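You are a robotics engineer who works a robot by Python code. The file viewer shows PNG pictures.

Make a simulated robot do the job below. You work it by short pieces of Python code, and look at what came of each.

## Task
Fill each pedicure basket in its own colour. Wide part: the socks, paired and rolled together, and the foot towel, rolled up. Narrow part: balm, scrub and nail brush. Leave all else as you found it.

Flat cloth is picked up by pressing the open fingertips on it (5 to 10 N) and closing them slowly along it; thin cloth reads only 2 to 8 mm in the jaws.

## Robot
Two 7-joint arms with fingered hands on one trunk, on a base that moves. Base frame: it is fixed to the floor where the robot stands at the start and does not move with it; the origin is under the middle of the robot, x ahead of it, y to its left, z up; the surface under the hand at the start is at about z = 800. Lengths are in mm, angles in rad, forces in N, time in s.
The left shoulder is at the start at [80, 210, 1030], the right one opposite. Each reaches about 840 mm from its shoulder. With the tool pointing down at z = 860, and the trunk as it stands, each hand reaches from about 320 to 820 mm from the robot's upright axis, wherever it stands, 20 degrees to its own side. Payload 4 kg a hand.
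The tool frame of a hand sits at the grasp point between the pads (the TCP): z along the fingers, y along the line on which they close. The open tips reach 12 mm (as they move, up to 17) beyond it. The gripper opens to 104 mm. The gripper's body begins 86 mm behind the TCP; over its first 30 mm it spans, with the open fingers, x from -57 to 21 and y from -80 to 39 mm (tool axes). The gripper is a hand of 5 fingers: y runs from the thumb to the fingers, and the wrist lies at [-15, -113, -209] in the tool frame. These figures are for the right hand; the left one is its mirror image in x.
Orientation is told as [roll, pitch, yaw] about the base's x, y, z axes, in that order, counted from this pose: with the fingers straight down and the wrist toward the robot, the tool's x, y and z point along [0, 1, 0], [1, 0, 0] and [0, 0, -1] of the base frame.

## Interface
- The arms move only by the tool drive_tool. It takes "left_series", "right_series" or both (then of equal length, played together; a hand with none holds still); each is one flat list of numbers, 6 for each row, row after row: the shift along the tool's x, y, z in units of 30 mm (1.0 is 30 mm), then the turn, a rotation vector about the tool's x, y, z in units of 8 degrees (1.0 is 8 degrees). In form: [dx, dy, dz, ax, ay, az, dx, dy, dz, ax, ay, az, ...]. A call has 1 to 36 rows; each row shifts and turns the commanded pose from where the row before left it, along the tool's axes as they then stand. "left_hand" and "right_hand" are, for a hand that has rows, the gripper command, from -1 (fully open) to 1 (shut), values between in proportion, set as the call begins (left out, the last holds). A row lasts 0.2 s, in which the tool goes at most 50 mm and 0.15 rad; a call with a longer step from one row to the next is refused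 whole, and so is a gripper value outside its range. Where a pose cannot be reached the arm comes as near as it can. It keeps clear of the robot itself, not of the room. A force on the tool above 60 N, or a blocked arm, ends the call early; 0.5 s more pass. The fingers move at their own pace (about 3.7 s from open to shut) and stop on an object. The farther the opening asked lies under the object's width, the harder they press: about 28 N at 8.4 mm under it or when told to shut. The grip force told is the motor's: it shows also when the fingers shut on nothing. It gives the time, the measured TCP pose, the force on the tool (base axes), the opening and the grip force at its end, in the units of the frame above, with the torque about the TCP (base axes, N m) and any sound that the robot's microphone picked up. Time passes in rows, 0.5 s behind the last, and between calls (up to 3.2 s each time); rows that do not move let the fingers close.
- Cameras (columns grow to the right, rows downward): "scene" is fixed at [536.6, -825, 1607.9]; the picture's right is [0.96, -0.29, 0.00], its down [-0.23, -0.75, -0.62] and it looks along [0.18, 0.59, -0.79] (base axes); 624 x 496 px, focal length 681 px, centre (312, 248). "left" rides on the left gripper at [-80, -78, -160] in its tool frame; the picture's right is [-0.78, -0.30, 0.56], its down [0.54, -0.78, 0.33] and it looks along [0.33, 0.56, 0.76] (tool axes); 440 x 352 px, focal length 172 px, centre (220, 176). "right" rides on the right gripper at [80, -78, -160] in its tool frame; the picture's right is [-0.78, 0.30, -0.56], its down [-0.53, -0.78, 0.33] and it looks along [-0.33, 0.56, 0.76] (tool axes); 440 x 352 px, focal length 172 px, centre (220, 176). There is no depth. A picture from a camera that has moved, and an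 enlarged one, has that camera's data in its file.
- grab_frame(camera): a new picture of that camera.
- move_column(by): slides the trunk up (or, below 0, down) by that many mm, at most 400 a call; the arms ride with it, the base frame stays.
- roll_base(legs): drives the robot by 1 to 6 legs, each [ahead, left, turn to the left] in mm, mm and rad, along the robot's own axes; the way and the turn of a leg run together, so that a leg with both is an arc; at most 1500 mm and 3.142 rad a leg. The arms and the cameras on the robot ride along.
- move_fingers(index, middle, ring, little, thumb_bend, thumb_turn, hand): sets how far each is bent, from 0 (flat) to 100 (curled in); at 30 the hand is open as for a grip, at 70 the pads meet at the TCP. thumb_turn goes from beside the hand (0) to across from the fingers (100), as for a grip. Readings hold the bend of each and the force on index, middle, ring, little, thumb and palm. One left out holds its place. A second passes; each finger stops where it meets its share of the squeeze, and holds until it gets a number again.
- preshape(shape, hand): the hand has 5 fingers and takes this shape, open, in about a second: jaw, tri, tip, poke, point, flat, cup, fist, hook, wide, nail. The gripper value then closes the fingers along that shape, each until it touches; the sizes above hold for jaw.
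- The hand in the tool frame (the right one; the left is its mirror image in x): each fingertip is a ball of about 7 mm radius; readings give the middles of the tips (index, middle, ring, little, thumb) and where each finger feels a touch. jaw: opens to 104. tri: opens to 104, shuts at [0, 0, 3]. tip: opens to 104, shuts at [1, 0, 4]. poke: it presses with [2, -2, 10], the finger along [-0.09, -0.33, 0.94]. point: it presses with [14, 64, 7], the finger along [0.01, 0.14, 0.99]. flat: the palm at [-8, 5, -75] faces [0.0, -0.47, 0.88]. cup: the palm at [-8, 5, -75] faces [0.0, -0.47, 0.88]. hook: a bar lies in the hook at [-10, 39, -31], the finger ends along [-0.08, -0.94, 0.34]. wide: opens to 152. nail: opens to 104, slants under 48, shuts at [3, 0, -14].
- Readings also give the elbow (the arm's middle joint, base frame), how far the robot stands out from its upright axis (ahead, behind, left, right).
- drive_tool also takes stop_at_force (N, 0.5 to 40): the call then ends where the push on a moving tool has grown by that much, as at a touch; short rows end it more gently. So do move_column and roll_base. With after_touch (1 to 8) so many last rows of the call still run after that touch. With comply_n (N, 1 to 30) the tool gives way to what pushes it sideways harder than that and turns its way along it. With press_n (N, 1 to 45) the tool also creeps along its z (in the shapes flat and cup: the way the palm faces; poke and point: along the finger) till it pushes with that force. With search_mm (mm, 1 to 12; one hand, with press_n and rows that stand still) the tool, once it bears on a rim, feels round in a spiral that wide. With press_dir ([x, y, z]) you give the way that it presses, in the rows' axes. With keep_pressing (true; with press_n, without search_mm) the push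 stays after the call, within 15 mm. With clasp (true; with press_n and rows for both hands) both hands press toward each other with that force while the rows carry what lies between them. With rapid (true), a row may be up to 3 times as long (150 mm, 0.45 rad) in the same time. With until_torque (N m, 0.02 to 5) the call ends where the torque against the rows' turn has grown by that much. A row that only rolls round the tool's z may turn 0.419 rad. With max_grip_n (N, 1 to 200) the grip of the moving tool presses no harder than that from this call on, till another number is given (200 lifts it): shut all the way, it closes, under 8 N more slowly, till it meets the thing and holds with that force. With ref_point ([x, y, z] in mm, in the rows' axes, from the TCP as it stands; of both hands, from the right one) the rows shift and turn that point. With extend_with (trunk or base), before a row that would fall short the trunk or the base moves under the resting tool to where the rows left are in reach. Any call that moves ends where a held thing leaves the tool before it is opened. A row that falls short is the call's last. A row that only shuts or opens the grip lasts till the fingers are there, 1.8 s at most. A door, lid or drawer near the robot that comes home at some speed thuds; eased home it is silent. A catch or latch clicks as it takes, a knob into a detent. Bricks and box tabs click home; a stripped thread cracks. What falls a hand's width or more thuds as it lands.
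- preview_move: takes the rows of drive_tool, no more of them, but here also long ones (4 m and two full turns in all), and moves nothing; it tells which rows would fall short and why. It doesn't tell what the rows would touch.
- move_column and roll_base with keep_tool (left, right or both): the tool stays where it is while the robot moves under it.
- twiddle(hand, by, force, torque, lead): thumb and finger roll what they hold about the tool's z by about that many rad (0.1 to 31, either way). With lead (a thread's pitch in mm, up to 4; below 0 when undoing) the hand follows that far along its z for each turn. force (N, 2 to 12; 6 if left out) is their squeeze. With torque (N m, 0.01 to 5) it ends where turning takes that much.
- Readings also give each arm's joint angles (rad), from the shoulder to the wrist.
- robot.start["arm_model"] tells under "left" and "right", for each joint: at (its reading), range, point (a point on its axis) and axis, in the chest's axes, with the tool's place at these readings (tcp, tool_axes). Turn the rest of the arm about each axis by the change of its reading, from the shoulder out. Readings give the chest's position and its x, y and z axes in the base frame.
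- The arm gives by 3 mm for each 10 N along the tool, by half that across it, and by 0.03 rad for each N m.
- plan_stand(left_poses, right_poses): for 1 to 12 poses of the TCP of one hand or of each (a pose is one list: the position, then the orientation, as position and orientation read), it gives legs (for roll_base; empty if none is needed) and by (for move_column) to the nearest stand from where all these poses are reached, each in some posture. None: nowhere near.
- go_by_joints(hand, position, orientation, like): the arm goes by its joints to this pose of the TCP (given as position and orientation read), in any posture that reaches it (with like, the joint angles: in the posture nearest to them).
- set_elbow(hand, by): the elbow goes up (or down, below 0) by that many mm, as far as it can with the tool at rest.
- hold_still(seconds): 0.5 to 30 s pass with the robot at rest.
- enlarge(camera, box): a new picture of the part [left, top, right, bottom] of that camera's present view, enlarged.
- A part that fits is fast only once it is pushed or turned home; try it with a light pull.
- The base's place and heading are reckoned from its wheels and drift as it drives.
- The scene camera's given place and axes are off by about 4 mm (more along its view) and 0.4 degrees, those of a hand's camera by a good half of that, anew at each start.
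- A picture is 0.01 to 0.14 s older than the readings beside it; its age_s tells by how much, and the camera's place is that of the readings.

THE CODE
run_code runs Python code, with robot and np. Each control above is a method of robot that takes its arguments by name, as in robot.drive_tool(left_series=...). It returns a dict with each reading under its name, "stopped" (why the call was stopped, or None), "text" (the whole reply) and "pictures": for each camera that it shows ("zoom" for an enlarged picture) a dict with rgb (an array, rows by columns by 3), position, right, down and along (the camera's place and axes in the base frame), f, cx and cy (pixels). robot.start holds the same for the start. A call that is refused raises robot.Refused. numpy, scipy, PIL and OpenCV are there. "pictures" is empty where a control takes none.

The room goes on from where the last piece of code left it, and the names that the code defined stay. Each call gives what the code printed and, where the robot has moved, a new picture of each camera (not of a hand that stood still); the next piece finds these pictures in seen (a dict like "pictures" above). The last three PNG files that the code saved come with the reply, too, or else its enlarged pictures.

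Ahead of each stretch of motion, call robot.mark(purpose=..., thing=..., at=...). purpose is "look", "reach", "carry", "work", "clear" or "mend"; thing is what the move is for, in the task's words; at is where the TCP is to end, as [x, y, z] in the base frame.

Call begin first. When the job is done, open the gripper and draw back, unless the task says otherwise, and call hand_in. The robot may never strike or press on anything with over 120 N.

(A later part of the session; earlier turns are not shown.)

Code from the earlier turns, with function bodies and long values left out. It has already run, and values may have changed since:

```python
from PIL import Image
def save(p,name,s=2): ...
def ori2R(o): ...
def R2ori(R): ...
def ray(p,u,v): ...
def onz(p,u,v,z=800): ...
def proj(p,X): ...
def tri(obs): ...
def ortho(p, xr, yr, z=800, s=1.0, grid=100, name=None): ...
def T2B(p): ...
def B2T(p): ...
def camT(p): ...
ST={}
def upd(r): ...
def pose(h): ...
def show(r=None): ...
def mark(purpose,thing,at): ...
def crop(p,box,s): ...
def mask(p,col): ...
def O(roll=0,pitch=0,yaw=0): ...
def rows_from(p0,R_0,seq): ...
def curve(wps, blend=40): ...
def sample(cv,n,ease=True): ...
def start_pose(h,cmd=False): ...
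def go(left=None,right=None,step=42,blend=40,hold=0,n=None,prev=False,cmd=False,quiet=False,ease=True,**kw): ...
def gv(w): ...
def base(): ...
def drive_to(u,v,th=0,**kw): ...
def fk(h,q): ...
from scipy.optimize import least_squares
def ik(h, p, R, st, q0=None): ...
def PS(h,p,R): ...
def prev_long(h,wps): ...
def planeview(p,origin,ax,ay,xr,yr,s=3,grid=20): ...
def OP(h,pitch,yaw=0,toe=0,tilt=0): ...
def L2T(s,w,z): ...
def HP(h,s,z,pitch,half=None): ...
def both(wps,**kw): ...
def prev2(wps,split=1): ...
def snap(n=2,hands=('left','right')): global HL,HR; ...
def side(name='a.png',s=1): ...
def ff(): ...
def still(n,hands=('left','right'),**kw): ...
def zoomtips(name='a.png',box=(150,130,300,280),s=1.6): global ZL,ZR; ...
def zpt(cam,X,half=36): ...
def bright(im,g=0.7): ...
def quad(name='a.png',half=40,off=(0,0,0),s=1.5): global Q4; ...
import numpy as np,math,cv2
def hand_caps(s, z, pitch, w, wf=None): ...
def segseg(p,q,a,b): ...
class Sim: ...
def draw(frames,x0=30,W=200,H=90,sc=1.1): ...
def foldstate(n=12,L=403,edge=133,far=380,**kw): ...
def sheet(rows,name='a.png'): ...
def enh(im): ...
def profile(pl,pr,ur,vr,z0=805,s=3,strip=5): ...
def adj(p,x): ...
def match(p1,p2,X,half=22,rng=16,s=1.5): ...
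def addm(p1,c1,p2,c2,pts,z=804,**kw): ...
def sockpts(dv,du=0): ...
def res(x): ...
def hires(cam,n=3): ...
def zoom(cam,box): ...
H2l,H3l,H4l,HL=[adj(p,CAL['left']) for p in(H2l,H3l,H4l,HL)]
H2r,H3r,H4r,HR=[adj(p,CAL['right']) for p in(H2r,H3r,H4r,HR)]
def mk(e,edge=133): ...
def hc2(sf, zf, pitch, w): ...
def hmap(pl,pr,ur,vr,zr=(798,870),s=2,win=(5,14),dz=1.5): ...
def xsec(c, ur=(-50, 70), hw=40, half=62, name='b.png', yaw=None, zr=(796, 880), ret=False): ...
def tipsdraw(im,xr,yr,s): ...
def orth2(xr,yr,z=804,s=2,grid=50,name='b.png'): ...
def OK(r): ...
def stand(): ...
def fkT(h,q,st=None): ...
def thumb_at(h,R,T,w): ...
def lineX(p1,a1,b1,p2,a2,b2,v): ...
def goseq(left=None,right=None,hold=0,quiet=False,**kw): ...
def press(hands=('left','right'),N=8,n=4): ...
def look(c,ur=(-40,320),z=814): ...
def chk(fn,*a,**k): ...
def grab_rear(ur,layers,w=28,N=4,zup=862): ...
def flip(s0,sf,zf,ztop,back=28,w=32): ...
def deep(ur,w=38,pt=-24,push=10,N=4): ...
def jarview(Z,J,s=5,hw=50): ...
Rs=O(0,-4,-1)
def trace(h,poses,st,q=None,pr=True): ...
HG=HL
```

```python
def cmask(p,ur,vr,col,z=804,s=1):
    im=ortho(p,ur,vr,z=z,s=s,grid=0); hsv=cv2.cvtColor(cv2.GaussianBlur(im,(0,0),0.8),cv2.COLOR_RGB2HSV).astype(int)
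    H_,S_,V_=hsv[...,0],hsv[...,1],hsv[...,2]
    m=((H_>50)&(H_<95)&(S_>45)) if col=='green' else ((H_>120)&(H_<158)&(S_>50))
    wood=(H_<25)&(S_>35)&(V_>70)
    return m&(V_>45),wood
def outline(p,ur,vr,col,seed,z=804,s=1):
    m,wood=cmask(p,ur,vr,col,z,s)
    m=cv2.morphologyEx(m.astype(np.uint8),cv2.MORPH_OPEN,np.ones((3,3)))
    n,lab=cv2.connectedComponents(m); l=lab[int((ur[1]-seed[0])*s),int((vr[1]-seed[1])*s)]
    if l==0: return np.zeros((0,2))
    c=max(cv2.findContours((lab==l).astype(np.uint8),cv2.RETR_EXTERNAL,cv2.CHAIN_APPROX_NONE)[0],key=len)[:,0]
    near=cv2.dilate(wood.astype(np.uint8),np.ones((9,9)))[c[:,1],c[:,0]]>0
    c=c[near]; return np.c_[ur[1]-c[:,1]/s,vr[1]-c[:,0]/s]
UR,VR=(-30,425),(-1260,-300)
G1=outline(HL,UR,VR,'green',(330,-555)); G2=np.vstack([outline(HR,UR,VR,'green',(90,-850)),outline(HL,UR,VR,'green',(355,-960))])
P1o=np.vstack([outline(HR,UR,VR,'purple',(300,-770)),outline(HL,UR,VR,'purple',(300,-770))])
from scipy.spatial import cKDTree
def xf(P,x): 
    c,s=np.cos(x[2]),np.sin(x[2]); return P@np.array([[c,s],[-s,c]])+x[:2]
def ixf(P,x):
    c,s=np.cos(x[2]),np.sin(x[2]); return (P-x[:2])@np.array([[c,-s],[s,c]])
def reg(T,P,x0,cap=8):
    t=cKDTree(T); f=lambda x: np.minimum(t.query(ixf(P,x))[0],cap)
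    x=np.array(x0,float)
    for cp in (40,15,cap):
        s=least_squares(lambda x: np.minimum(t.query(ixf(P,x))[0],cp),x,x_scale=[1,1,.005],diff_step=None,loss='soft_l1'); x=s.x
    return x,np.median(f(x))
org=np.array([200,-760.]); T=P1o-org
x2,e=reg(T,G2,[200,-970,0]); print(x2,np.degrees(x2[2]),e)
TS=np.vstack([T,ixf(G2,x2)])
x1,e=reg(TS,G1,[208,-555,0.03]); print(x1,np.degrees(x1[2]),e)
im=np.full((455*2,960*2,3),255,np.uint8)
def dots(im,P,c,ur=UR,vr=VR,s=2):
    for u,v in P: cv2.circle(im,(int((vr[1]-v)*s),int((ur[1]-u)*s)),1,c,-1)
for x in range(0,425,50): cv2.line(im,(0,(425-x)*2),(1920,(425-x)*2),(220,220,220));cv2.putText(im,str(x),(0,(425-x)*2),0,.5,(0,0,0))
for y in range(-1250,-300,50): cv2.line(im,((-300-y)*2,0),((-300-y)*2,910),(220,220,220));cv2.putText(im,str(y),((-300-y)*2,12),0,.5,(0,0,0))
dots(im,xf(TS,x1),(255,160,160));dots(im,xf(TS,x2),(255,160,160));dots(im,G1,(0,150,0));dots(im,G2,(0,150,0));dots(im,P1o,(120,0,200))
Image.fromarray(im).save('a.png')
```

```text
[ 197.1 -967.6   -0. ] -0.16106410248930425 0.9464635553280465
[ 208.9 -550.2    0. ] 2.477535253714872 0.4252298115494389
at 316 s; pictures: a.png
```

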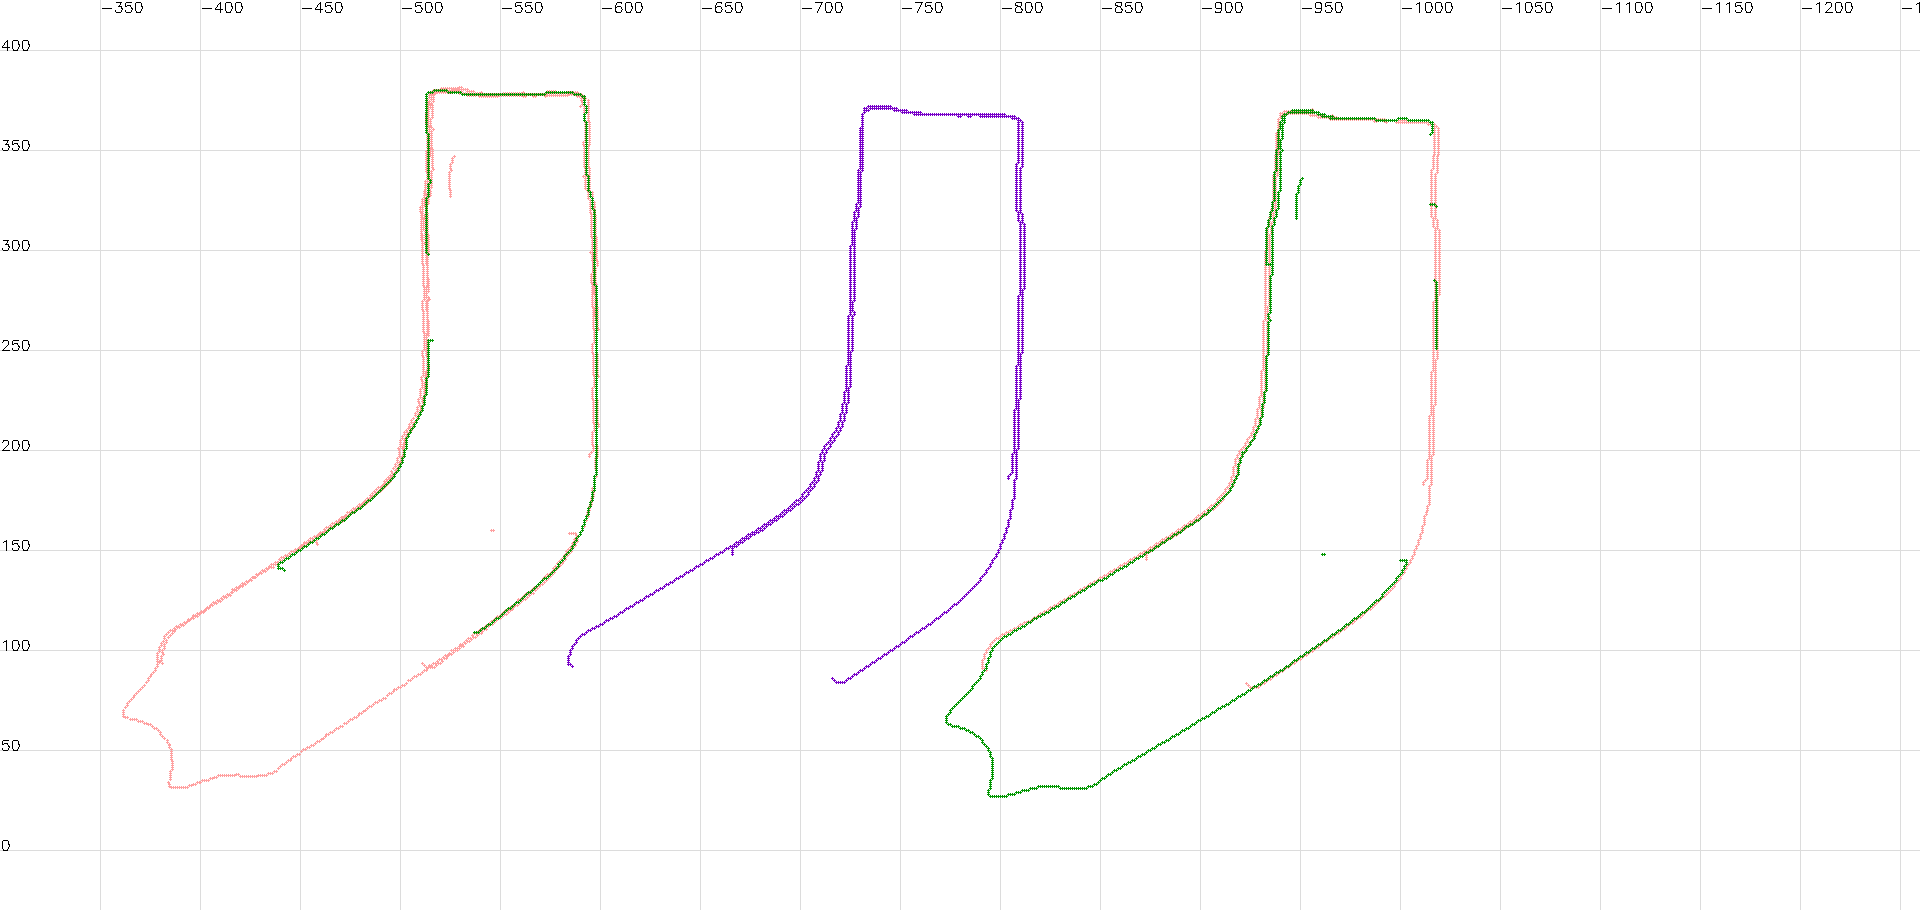

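```python
def dirv(a): a=np.radians(a); return np.array([np.cos(a),np.sin(a),0.])
Zv=np.array([0,0,1.])
# template points (sock frame)
NOTCH=ixf(np.array([[51,-795.]]),x2)[0]; CUFF=ixf(np.array([[366,-979.]]),x2)[0]; HEEL=ixf(np.array([[150,-1005.]]),x2)[0]
FA=-57-np.degrees(x2[2]); LA=-2-np.degrees(x2[2])
def sockgrips(x,closed):
    r=np.degrees(x[2]); fa,la=FA+r,LA+r
    A=np.r_[xf(NOTCH[None],x)[0],0]+dirv(fa)*(38+17*closed)+dirv(fa-90)*6
    B=np.r_[xf(CUFF[None],x)[0],0]-dirv(la)*(38+17*closed)+dirv(la+90)*6
    return A,OP('left',-3.5,fa,0,2),B,OP('right',-3.5,la,0,2)
A,RA,B,RB=sockgrips(x2,0); print(A,B)
wl=[(A+[40,80,910],OP('left',-3.5,-42,0,2)),(A+Zv*845,RA)]; wr=[(B+[-30,15,905],RB),(B+Zv*845,RB)]
chk(go,left=wl,right=wr)
THING='green socks'; mark('reach',THING,A+Zv*815)
OK(go(left=wl,right=wr,step=42,blend=50,hold=1,left_hand=gv(34),right_hand=gv(34)))
snap(3)
def o2(c,hw=90,z=804,s=4,name='b.png',cs=None):
    ims=[]
    for p,cc in zip((HL,HR),cs or (c,c)):
        xr=(round(cc[0])-hw,round(cc[0])+hw); yr=(round(cc[1])-hw,round(cc[1])+hw)
        ims.append(tipsdraw(bright(ortho(p,xr,yr,z=z,s=s,grid=20),.85),xr,yr,s))
    Image.fromarray(np.hstack(ims)).save(name)
o2(None,cs=(A,B)); side(s=0.6)
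```

```text
[  66.7 -830.1    0. ] [ 328.2 -971.7    0. ]
left [  66.5 -830.   844.9] [ -2.  -3. -57.] F [-0.5 -0.8  1.1] w 32.8 g 0.1 elb [-126.6 -464.6  947. ] q [-0.49, 0.41, -0.53, 1.5, 0.2, -1.14, 0.05]
right [ 328.6 -971.8  844.6] [ 2. -4. -2.] F [ 1.2 -0.2  1.4] w 34.7 g 0.2 elb [  -77.7 -1083.4  1115. ] q [0.96, 1.17, -1.68, 1.16, 0.96, -0.65, 0.47]
base [-301.7 -637.4] 0.001 chest z 1229.7 t 318.9
at 319 s; pictures: scene, right, left, b.png, a.png
```

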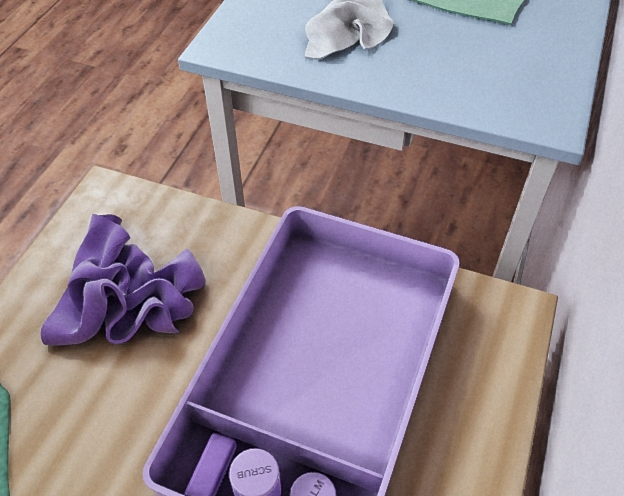

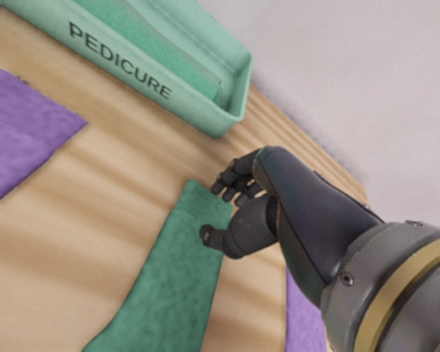

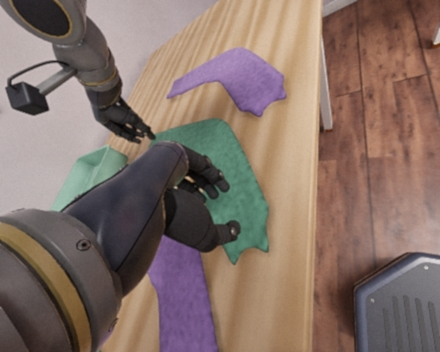

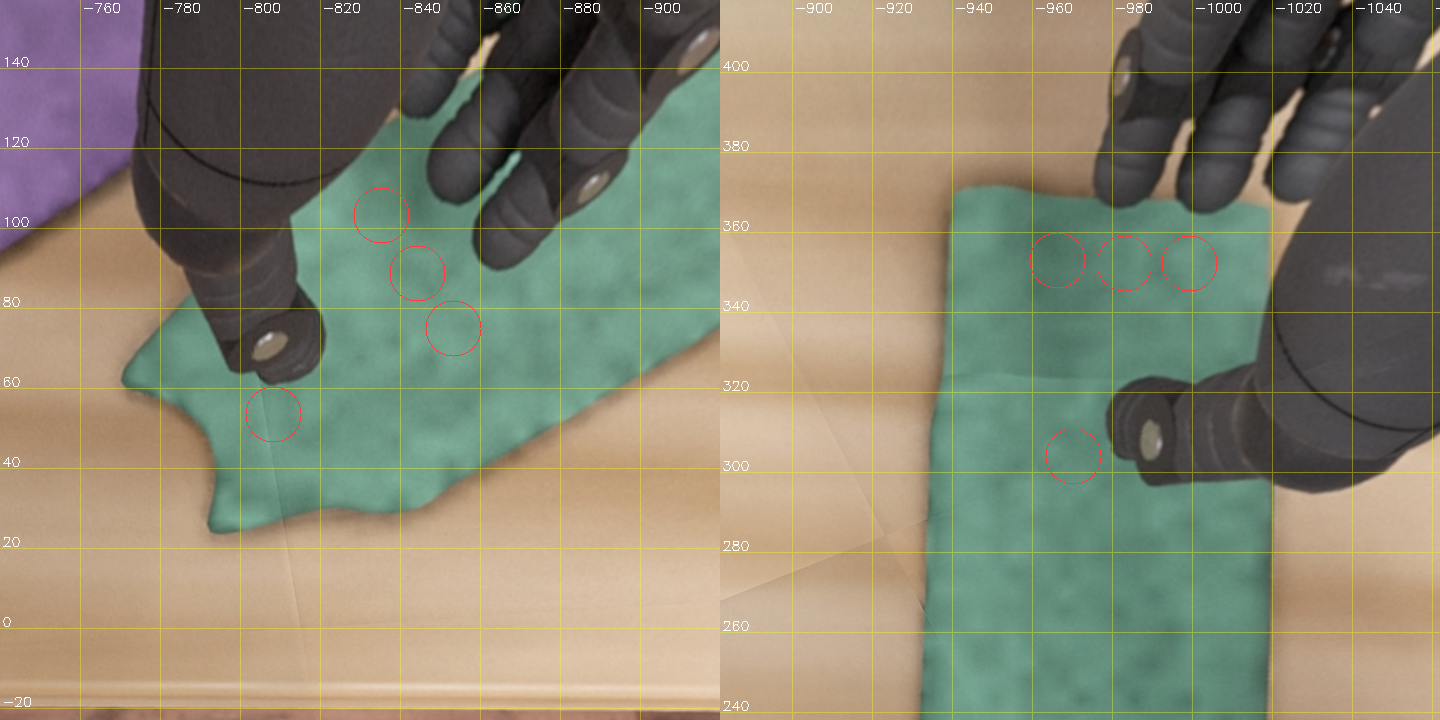

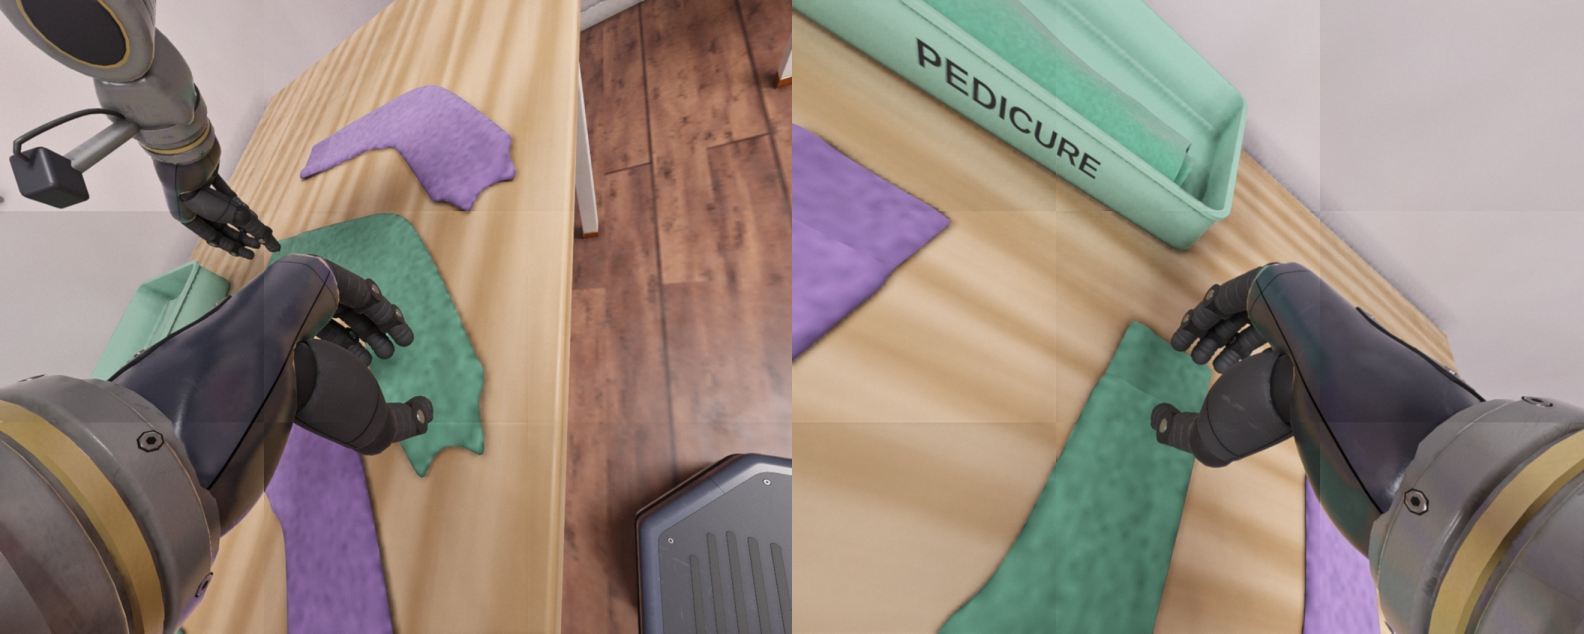

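```python
mark('work',THING,A+Zv*815)
OK(go(left=[(A+Zv*819,RA)],right=[(B+Zv*819,RB)],step=16,hold=1,quiet=True))
press(N=8); show(); ff()
zl,zr=pose('left')[0][2],pose('right')[0][2]
A1,_,B1,_=sockgrips(x2,1)
r=go(left=[(A1+Zv*zl,RA)],right=[(B1+Zv*zr,RB)],n=6,ease=False,hold=2,left_hand=1,right_hand=1,press_n=9,max_grip_n=16); ff()
zoomtips()
```

```text
left [  66.8 -830.5  813.9] [ -2.  -3. -57.] F [-3.1  0.3  9.2] w 34.6 g 0.1 elb [-132.6 -461.6  945. ] q [-0.49, 0.38, -0.53, 1.41, 0.21, -1.04, 0.04]
right [ 328.6 -971.   814.8] [ 2. -3. -2.] F [-0.8  2.4  8.5] w 34.9 g 0.1 elb [  -75.5 -1073.   1098. ] q [0.93, 1.11, -1.68, 1.08, 0.93, -0.59, 0.45]
base [-301.7 -637.4] 0.001 chest z 1229.9 t 321.1
left ff [0.0, 0.1, 0.1, 0.1, 0.0, 0.0] tips [[75.2, -853.8, 811.7], [89.0, -844.9, 811.0], [103.5, -835.8, 814.4], [53.8, -808.7, 809.1]]
right ff [0.0, 0.1, 0.0, 0.1, 0.1, 0.0] tips [[353.0, -965.9, 812.4], [352.2, -982.5, 812.3], [351.9, -998.9, 815.5], [304.0, -969.4, 809.8]]
left [  75.4 -845.   813.7] [ -2.  -4. -57.] F [-2.3 -1.   6.7] w 0.0 g 15.9 elb [-121.8 -471.1  950. ] q [-0.52, 0.43, -0.53, 1.35, 0.21, -1.01, 0.05]
right [ 312.5 -969.5  814.8] [ 2. -4. -2.] F [0.9 3.  8.9] w 0.0 g 16.1 elb [  -90.7 -1079.3  1093. ] q [0.99, 1.09, -1.69, 1.16, 0.87, -0.61, 0.49]
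base [-301.6 -637.4] 0.001 chest z 1229.8 t 323.2
left ff [0.0, 0.0, 0.0, 0.0, 0.0, 0.0] tips [[74.9, -850.5, 810.2], [86.9, -840.4, 809.7], [98.7, -829.7, 812.2], [71.4, -835.4, 810.2]]
right ff [0.0, 0.0, 0.0, 0.0, 0.1, 0.0] tips [[319.4, -966.3, 809.3], [317.2, -979.9, 809.9], [311.8, -995.8, 814.3], [304.6, -971.1, 810.9]]
at 324 s; pictures: scene, right, left, a.png
```

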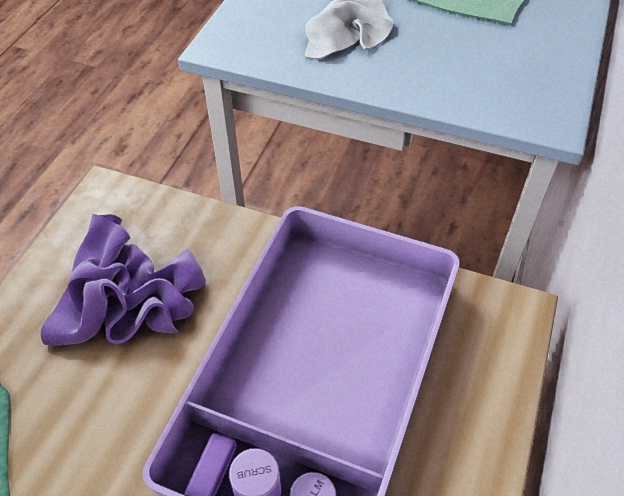

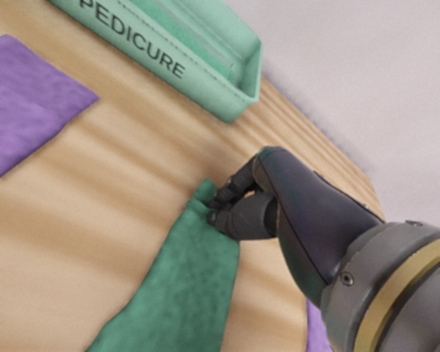

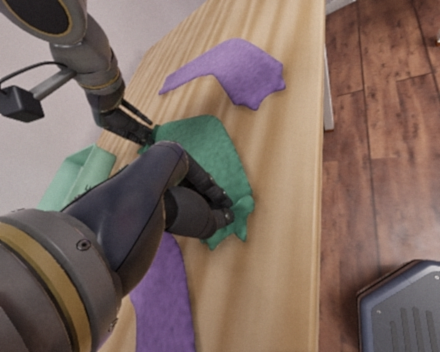

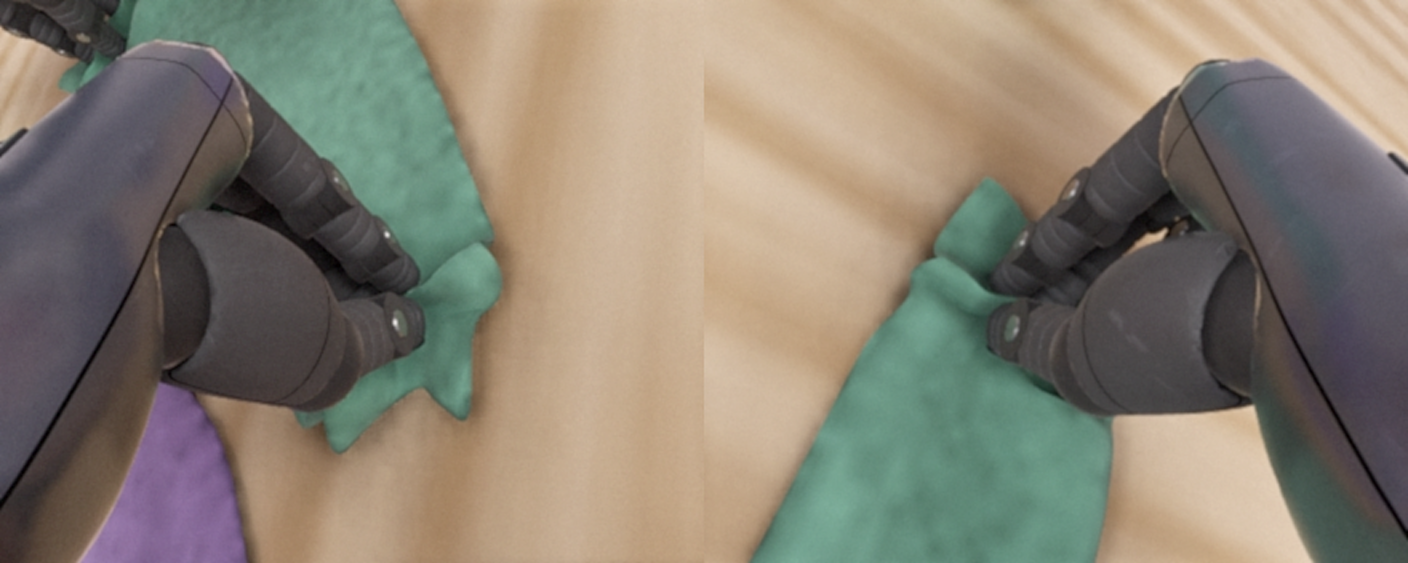

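```python
At,RAt,Bt,RBt=sockgrips(x1,1)
ch=(Bt-At)/np.linalg.norm(Bt-At); nn=np.array([ch[1],-ch[0],0]); Ht=np.r_[xf(HEEL[None],x1)[0],0]; print(At,Bt,nn,Ht,(Ht-At)@nn)
def pairwp(off,z): return (At+nn*off+Zv*z,RAt),(Bt+nn*off+Zv*z,RBt)
a,b=pairwp(125,950)
wl=[(A1+Zv*945,RA),a]; wr=[(B1+Zv*945,RB),b]
chk(go,left=wl,right=wr,step=30,blend=40)
mark('carry',THING,At+Zv*820)
OK(go(left=wl,right=wr,step=30,blend=40,hold=2))
snap(2); side()
```

```text
[  82.2 -432.7    0. ] [ 323.1 -548.4    0. ] [-0.4 -0.9  0. ] [ 163.6 -589.7    0. ] 106.29834247440313
left [  30.  -545.3  945.5] [ -2.  -3. -55.] F [ 0.8 -0.1  0.1] w 0.0 g 15.8 elb [-232.9 -424.2  929. ] q [0.12, 0.03, -0.15, 2.29, 0.58, -1.82, -0.62]
right [ 268.2 -661.5  943.8] [ 2. -3.  1.] F [-0.2  2.  -0.2] w 0.0 g 15.8 elb [  38.3 -968.  1141. ] q [0.37, 1.27, -1.56, 1.53, 0.62, -1.28, 1.26]
base [-301.7 -637.4] 0.001 chest z 1229.6 t 331.4
at 332 s; pictures: scene, right, left, a.png
```

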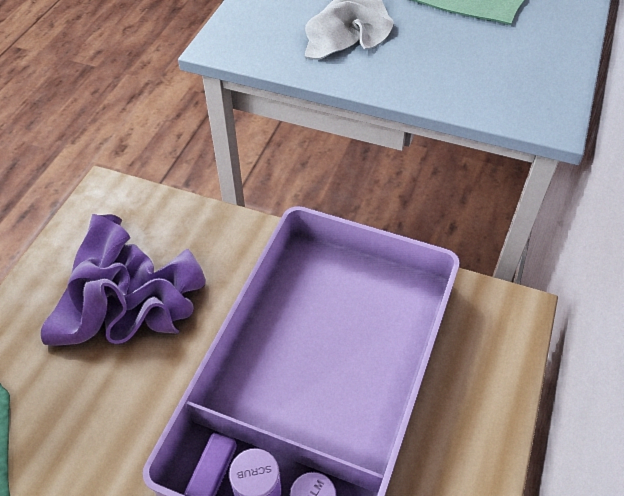

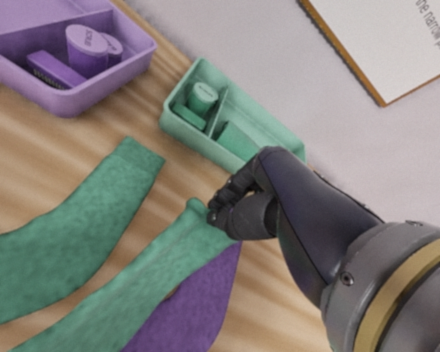

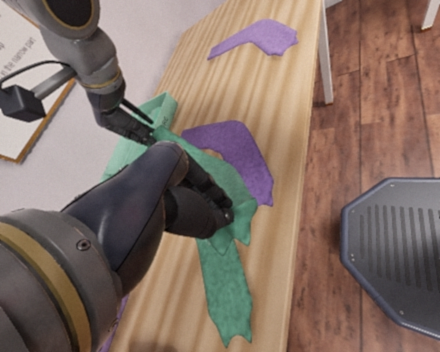

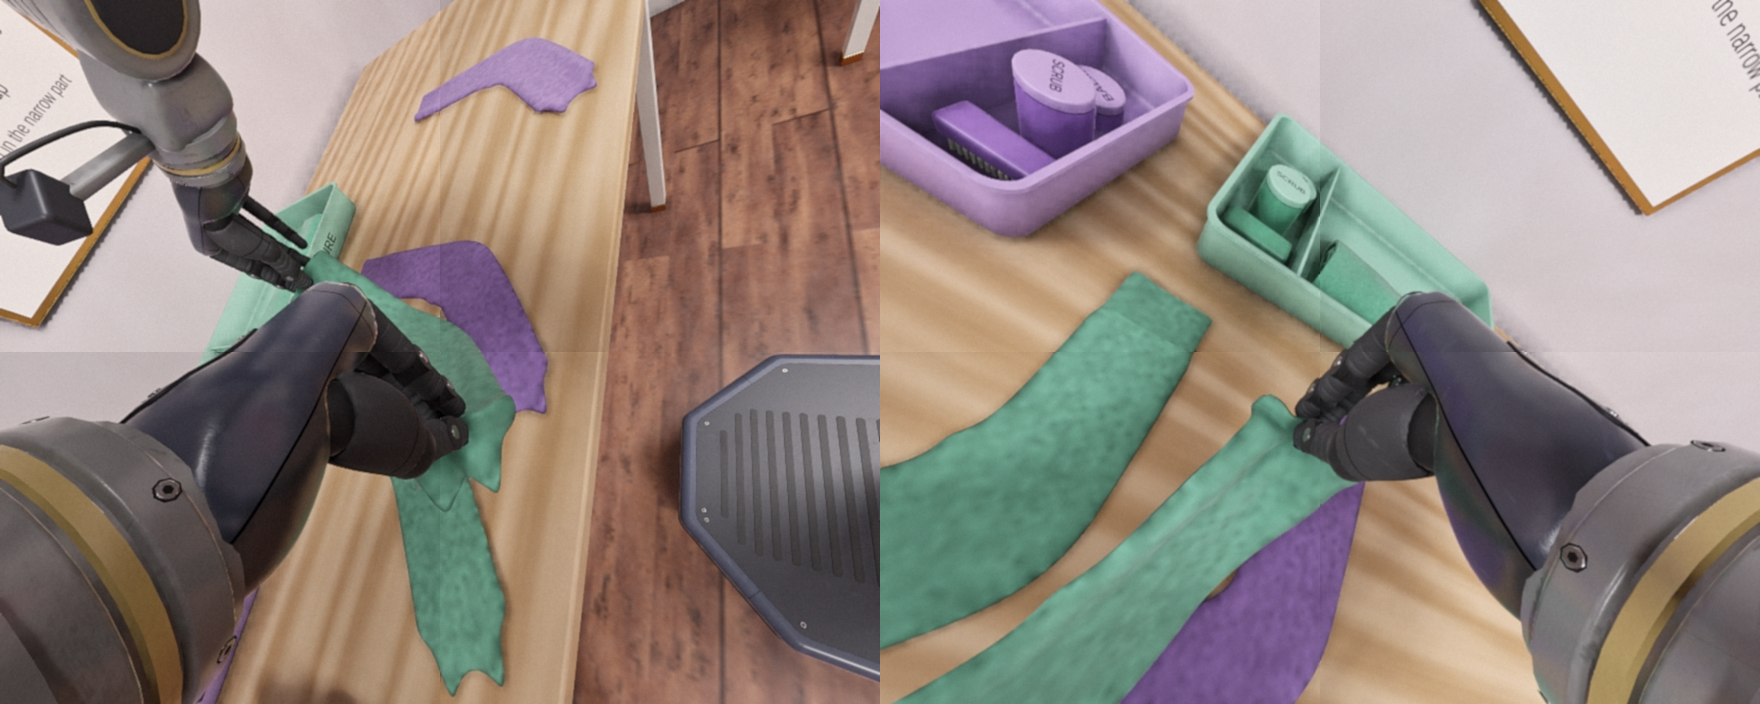

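```python
pl,pr=pose('left')[0],pose('right')[0]
s_=(Ht-At)@ch
ims=[HL['rgb'].copy(),HR['rgb'].copy()]
for im,p in zip(ims,(HL,HR)):
    for th in range(0,100,15):
        X=pl+ch*s_+nn*106*np.cos(np.radians(th))-Zv*(8+106*np.sin(np.radians(th))); u,v=proj(p,X); cv2.circle(im,(int(u),int(v)),3,(255,0,0),-1); cv2.putText(im,str(th),(int(u)+4,int(v)),0,.4,(255,255,0))
    for P in xf(TS,x1)[::6]:
        u,v=proj(p,np.r_[P,804]); cv2.circle(im,(int(u),int(v)),1,(255,255,255),-1)
Image.fromarray(np.hstack(ims)).save('a.png')
```

```text
at 332 s; pictures: a.png
```

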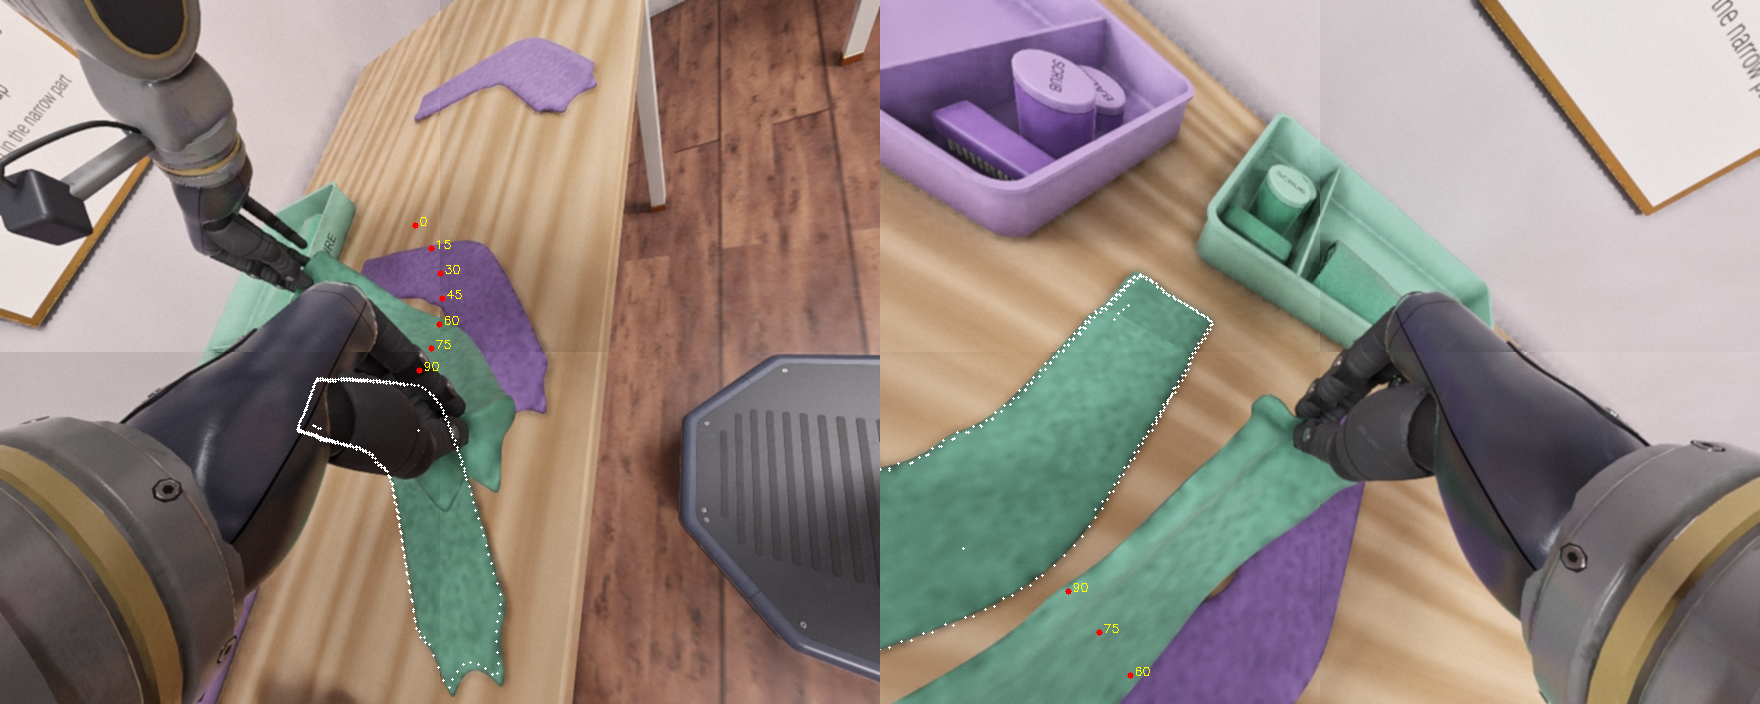

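```python
W=[pairwp(*w) for w in [(58,908),(16,845),(0,821)]]
chk(go,left=[w[0] for w in W],right=[w[1] for w in W],step=16,blend=15)
OK(go(left=[w[0] for w in W],right=[w[1] for w in W],step=16,blend=15,hold=1))
snap(3); side(s=0.6); orth2((0,420),(-660,-330),z=807,s=2,grid=50)
```

```text
left [  81.1 -433.   820.9] [ -2.  -4. -54.] F [-2.3  0.1  1. ] w 0.0 g 16.5 elb [-238.5 -433.4  930. ] q [0.34, 0.0, 0.08, 1.81, 0.7, -1.65, -1.23]
right [ 322.4 -549.   820.2] [ 2. -3.  1.] F [0.1 1.  2.2] w 0.0 g 15.3 elb [  49.8 -824.6 1103.1] q [-0.15, 1.13, -1.55, 0.79, 0.54, -0.94, 1.31]
base [-301.7 -637.4] 0.001 chest z 1229.9 t 335.3
at 335 s; pictures: scene, right, left, a.png, b.png
```

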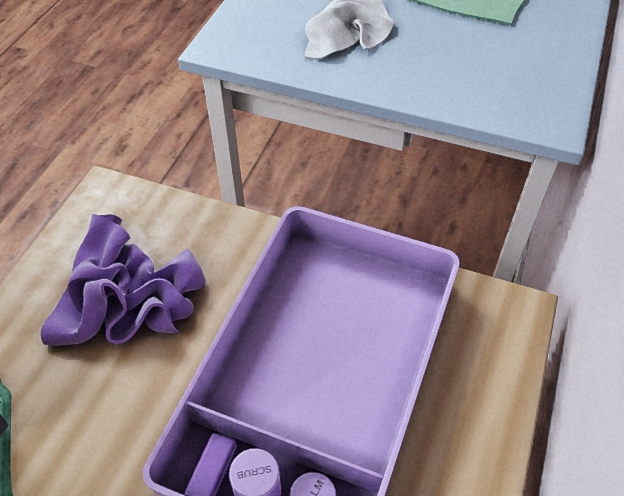

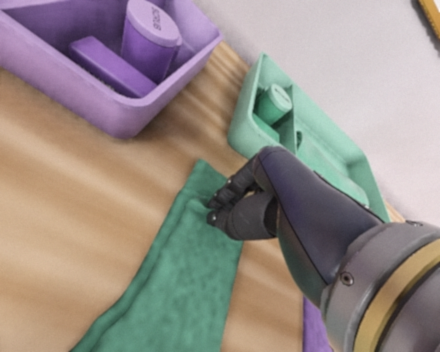

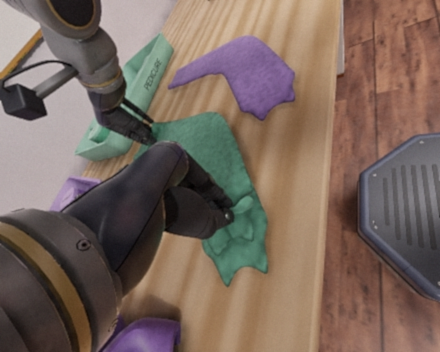

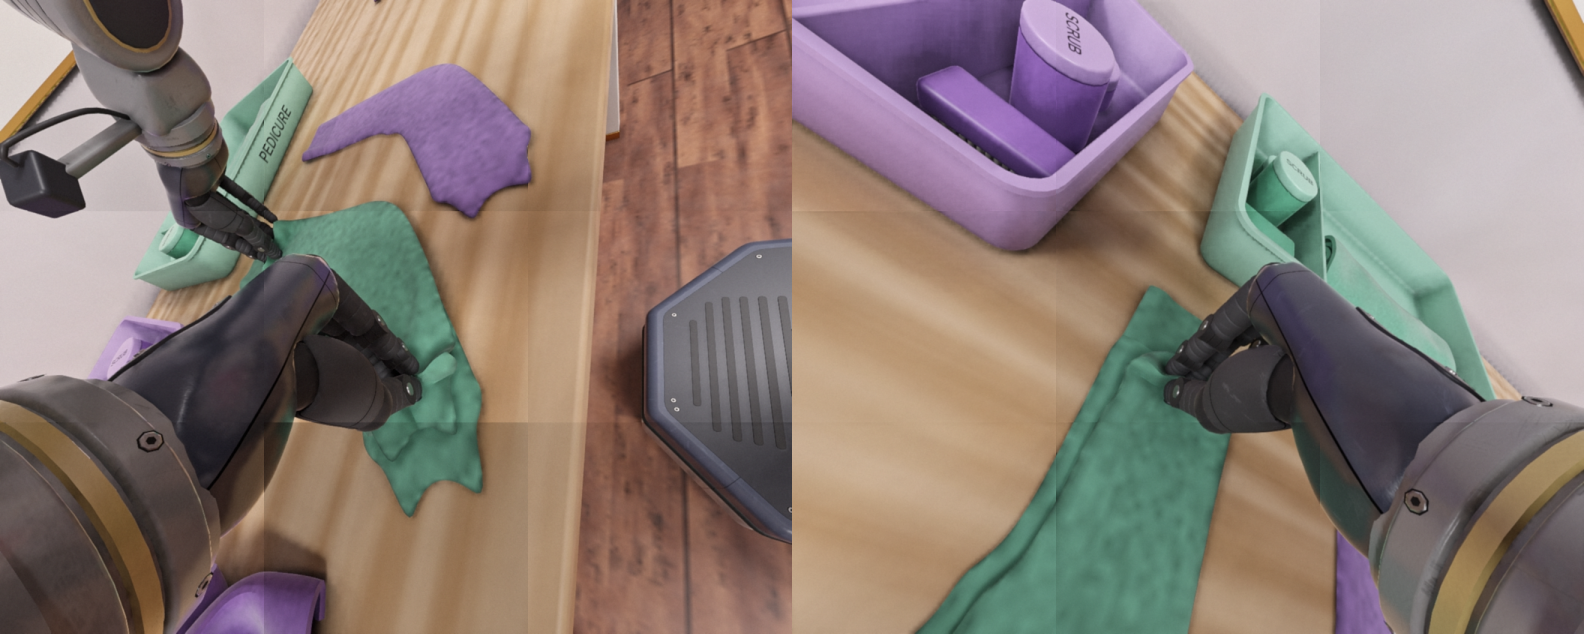

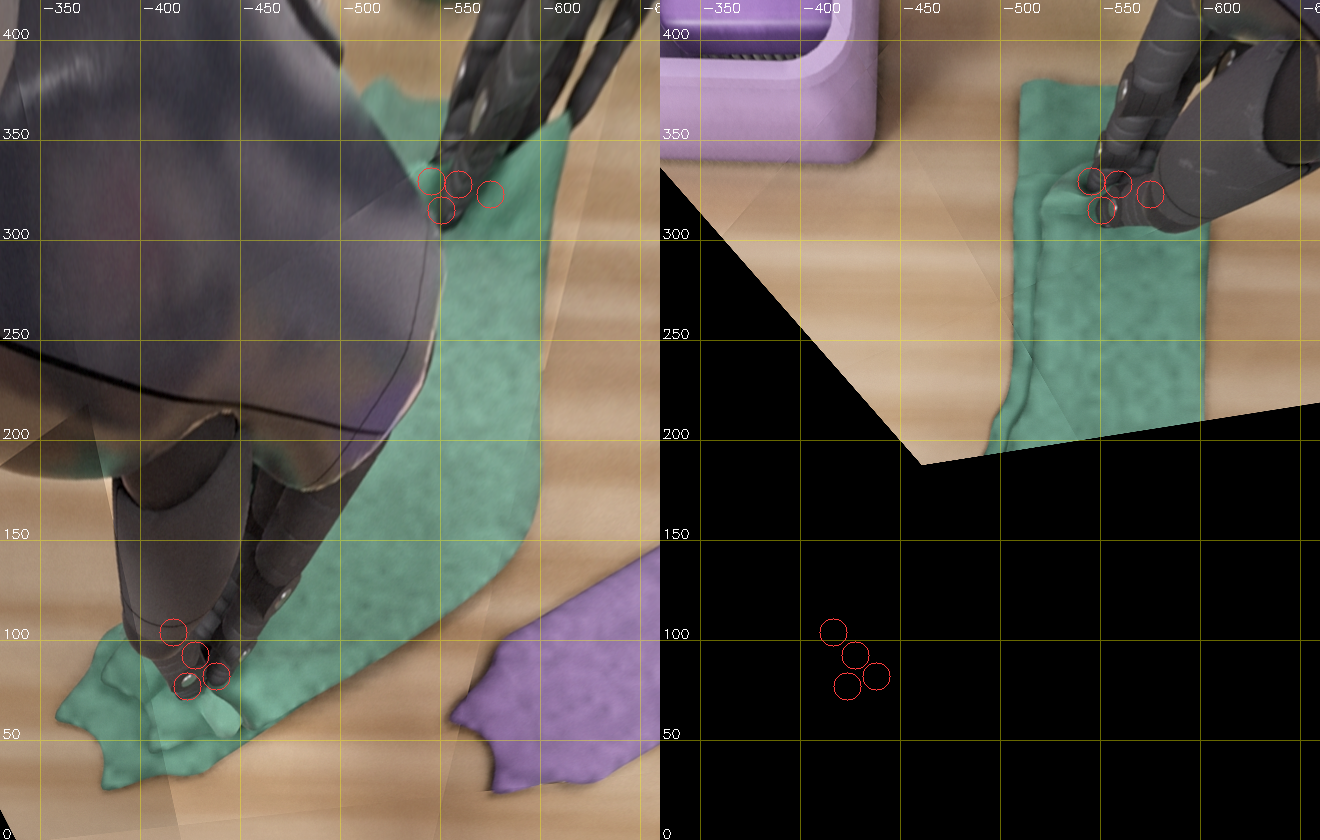

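```python
quad(half=36,s=1.7)
```

```text
at 335 s; pictures: a.png
```

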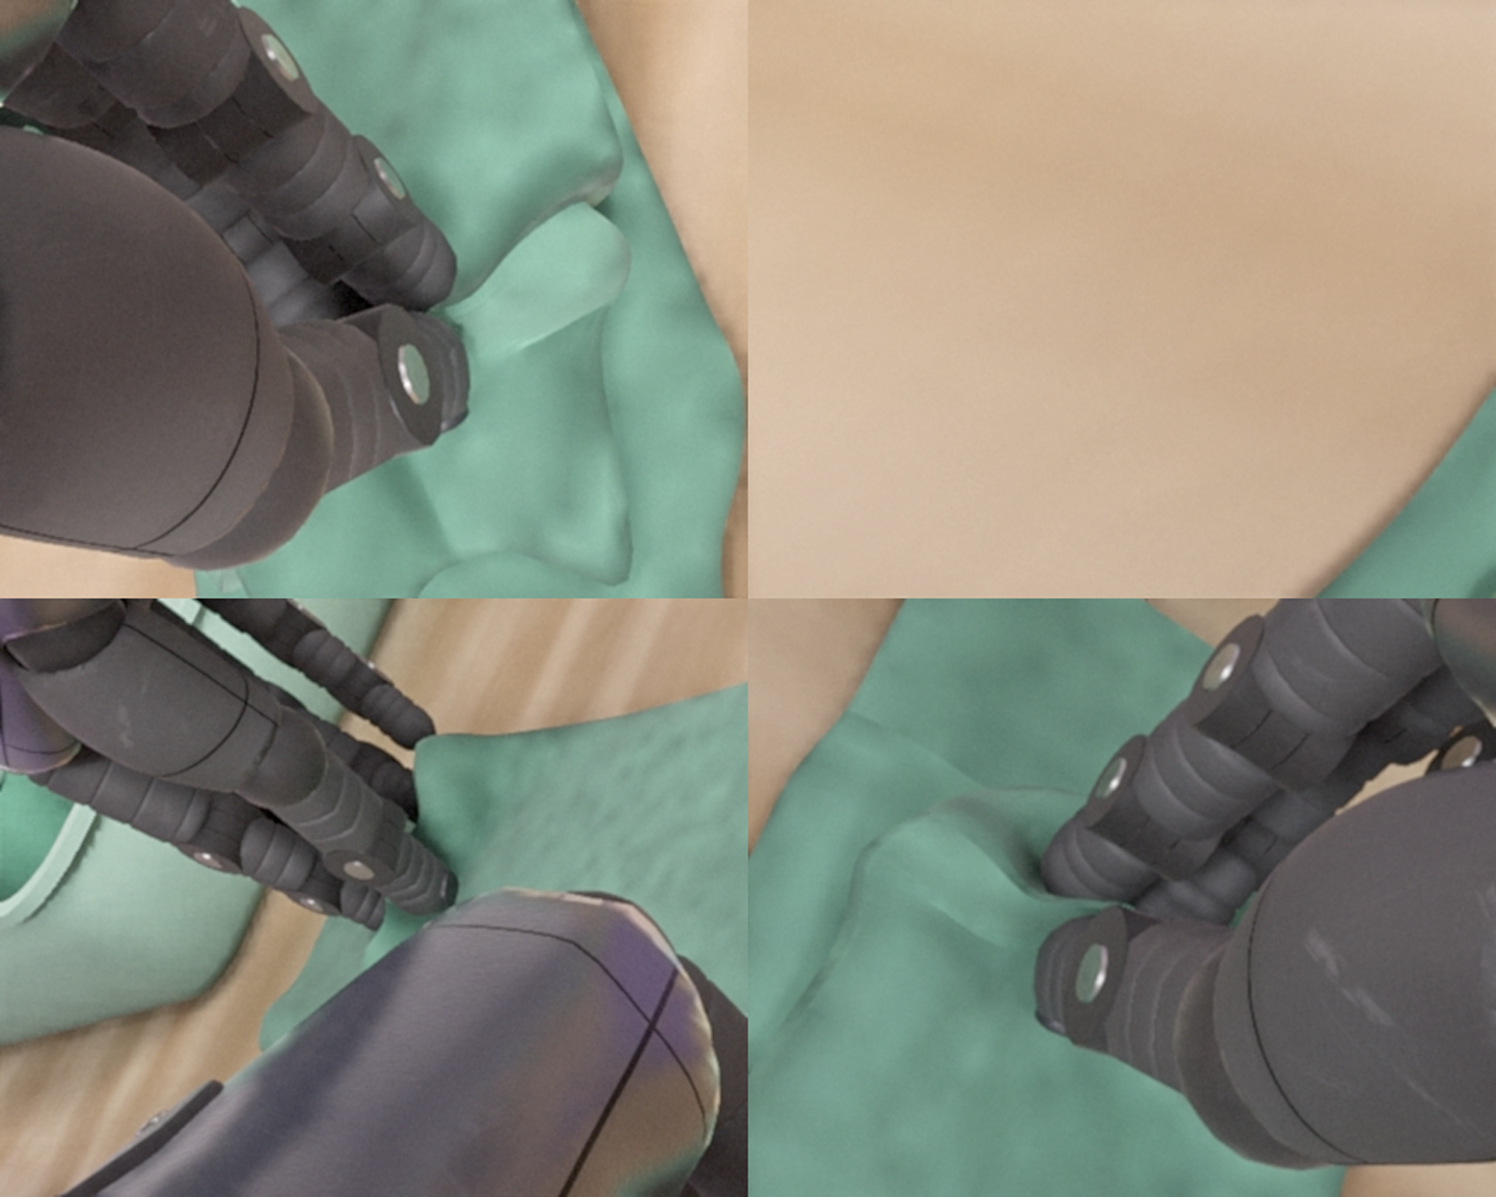

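```python
A0,_,B0,_=sockgrips(x1,0)
mark('clear',THING,(112,-735,885))
OK(go(left=[(A0+Zv*825,RAt)],right=[(B0+dirv(0)*6+Zv*827,RBt)],n=5,ease=False,hold=1,left_hand=gv(34),right_hand=gv(34),quiet=True))
fa=FA+np.degrees(x1[2])
wl=[(A0-dirv(fa)*6+Zv*848,RAt)]; wr=[(B0+[8,0,868],RBt),(np.array([260,-660,895.]),OP('right',0,18)),(np.array([125,-735,885.]),OP('right',0,45))]
chk(go,left=wl,right=wr,step=40)
OK(go(left=wl,step=20,right=wr[:1],quiet=True))
OK(go(right=wr[1:],step=42,blend=60,hold=1))
snap(3); side(s=0.6); orth2((0,420),(-660,-330),z=807,s=2,grid=50)
```

```text
left [  68.4 -414.7  848.2] [ -2.  -3. -54.] F [-0.8 -1.2 -0.2] w 34.7 g 0.0 elb [-230.3 -431.   929. ] q [0.38, 0.03, 0.12, 1.89, 0.72, -1.78, -1.23]
right [ 125.4 -734.9  884.3] [ 0. -0. 45.] F [-0.5 -1.  -0.2] w 35.7 g 0.0 elb [  -70.8 -1094.4  1152. ] q [0.96, 1.29, -1.94, 1.94, 0.91, -0.73, 0.43]
base [-301.7 -637.4] 0.001 chest z 1229.0 t 340.5
at 341 s; pictures: scene, right, left, a.png, b.png
```

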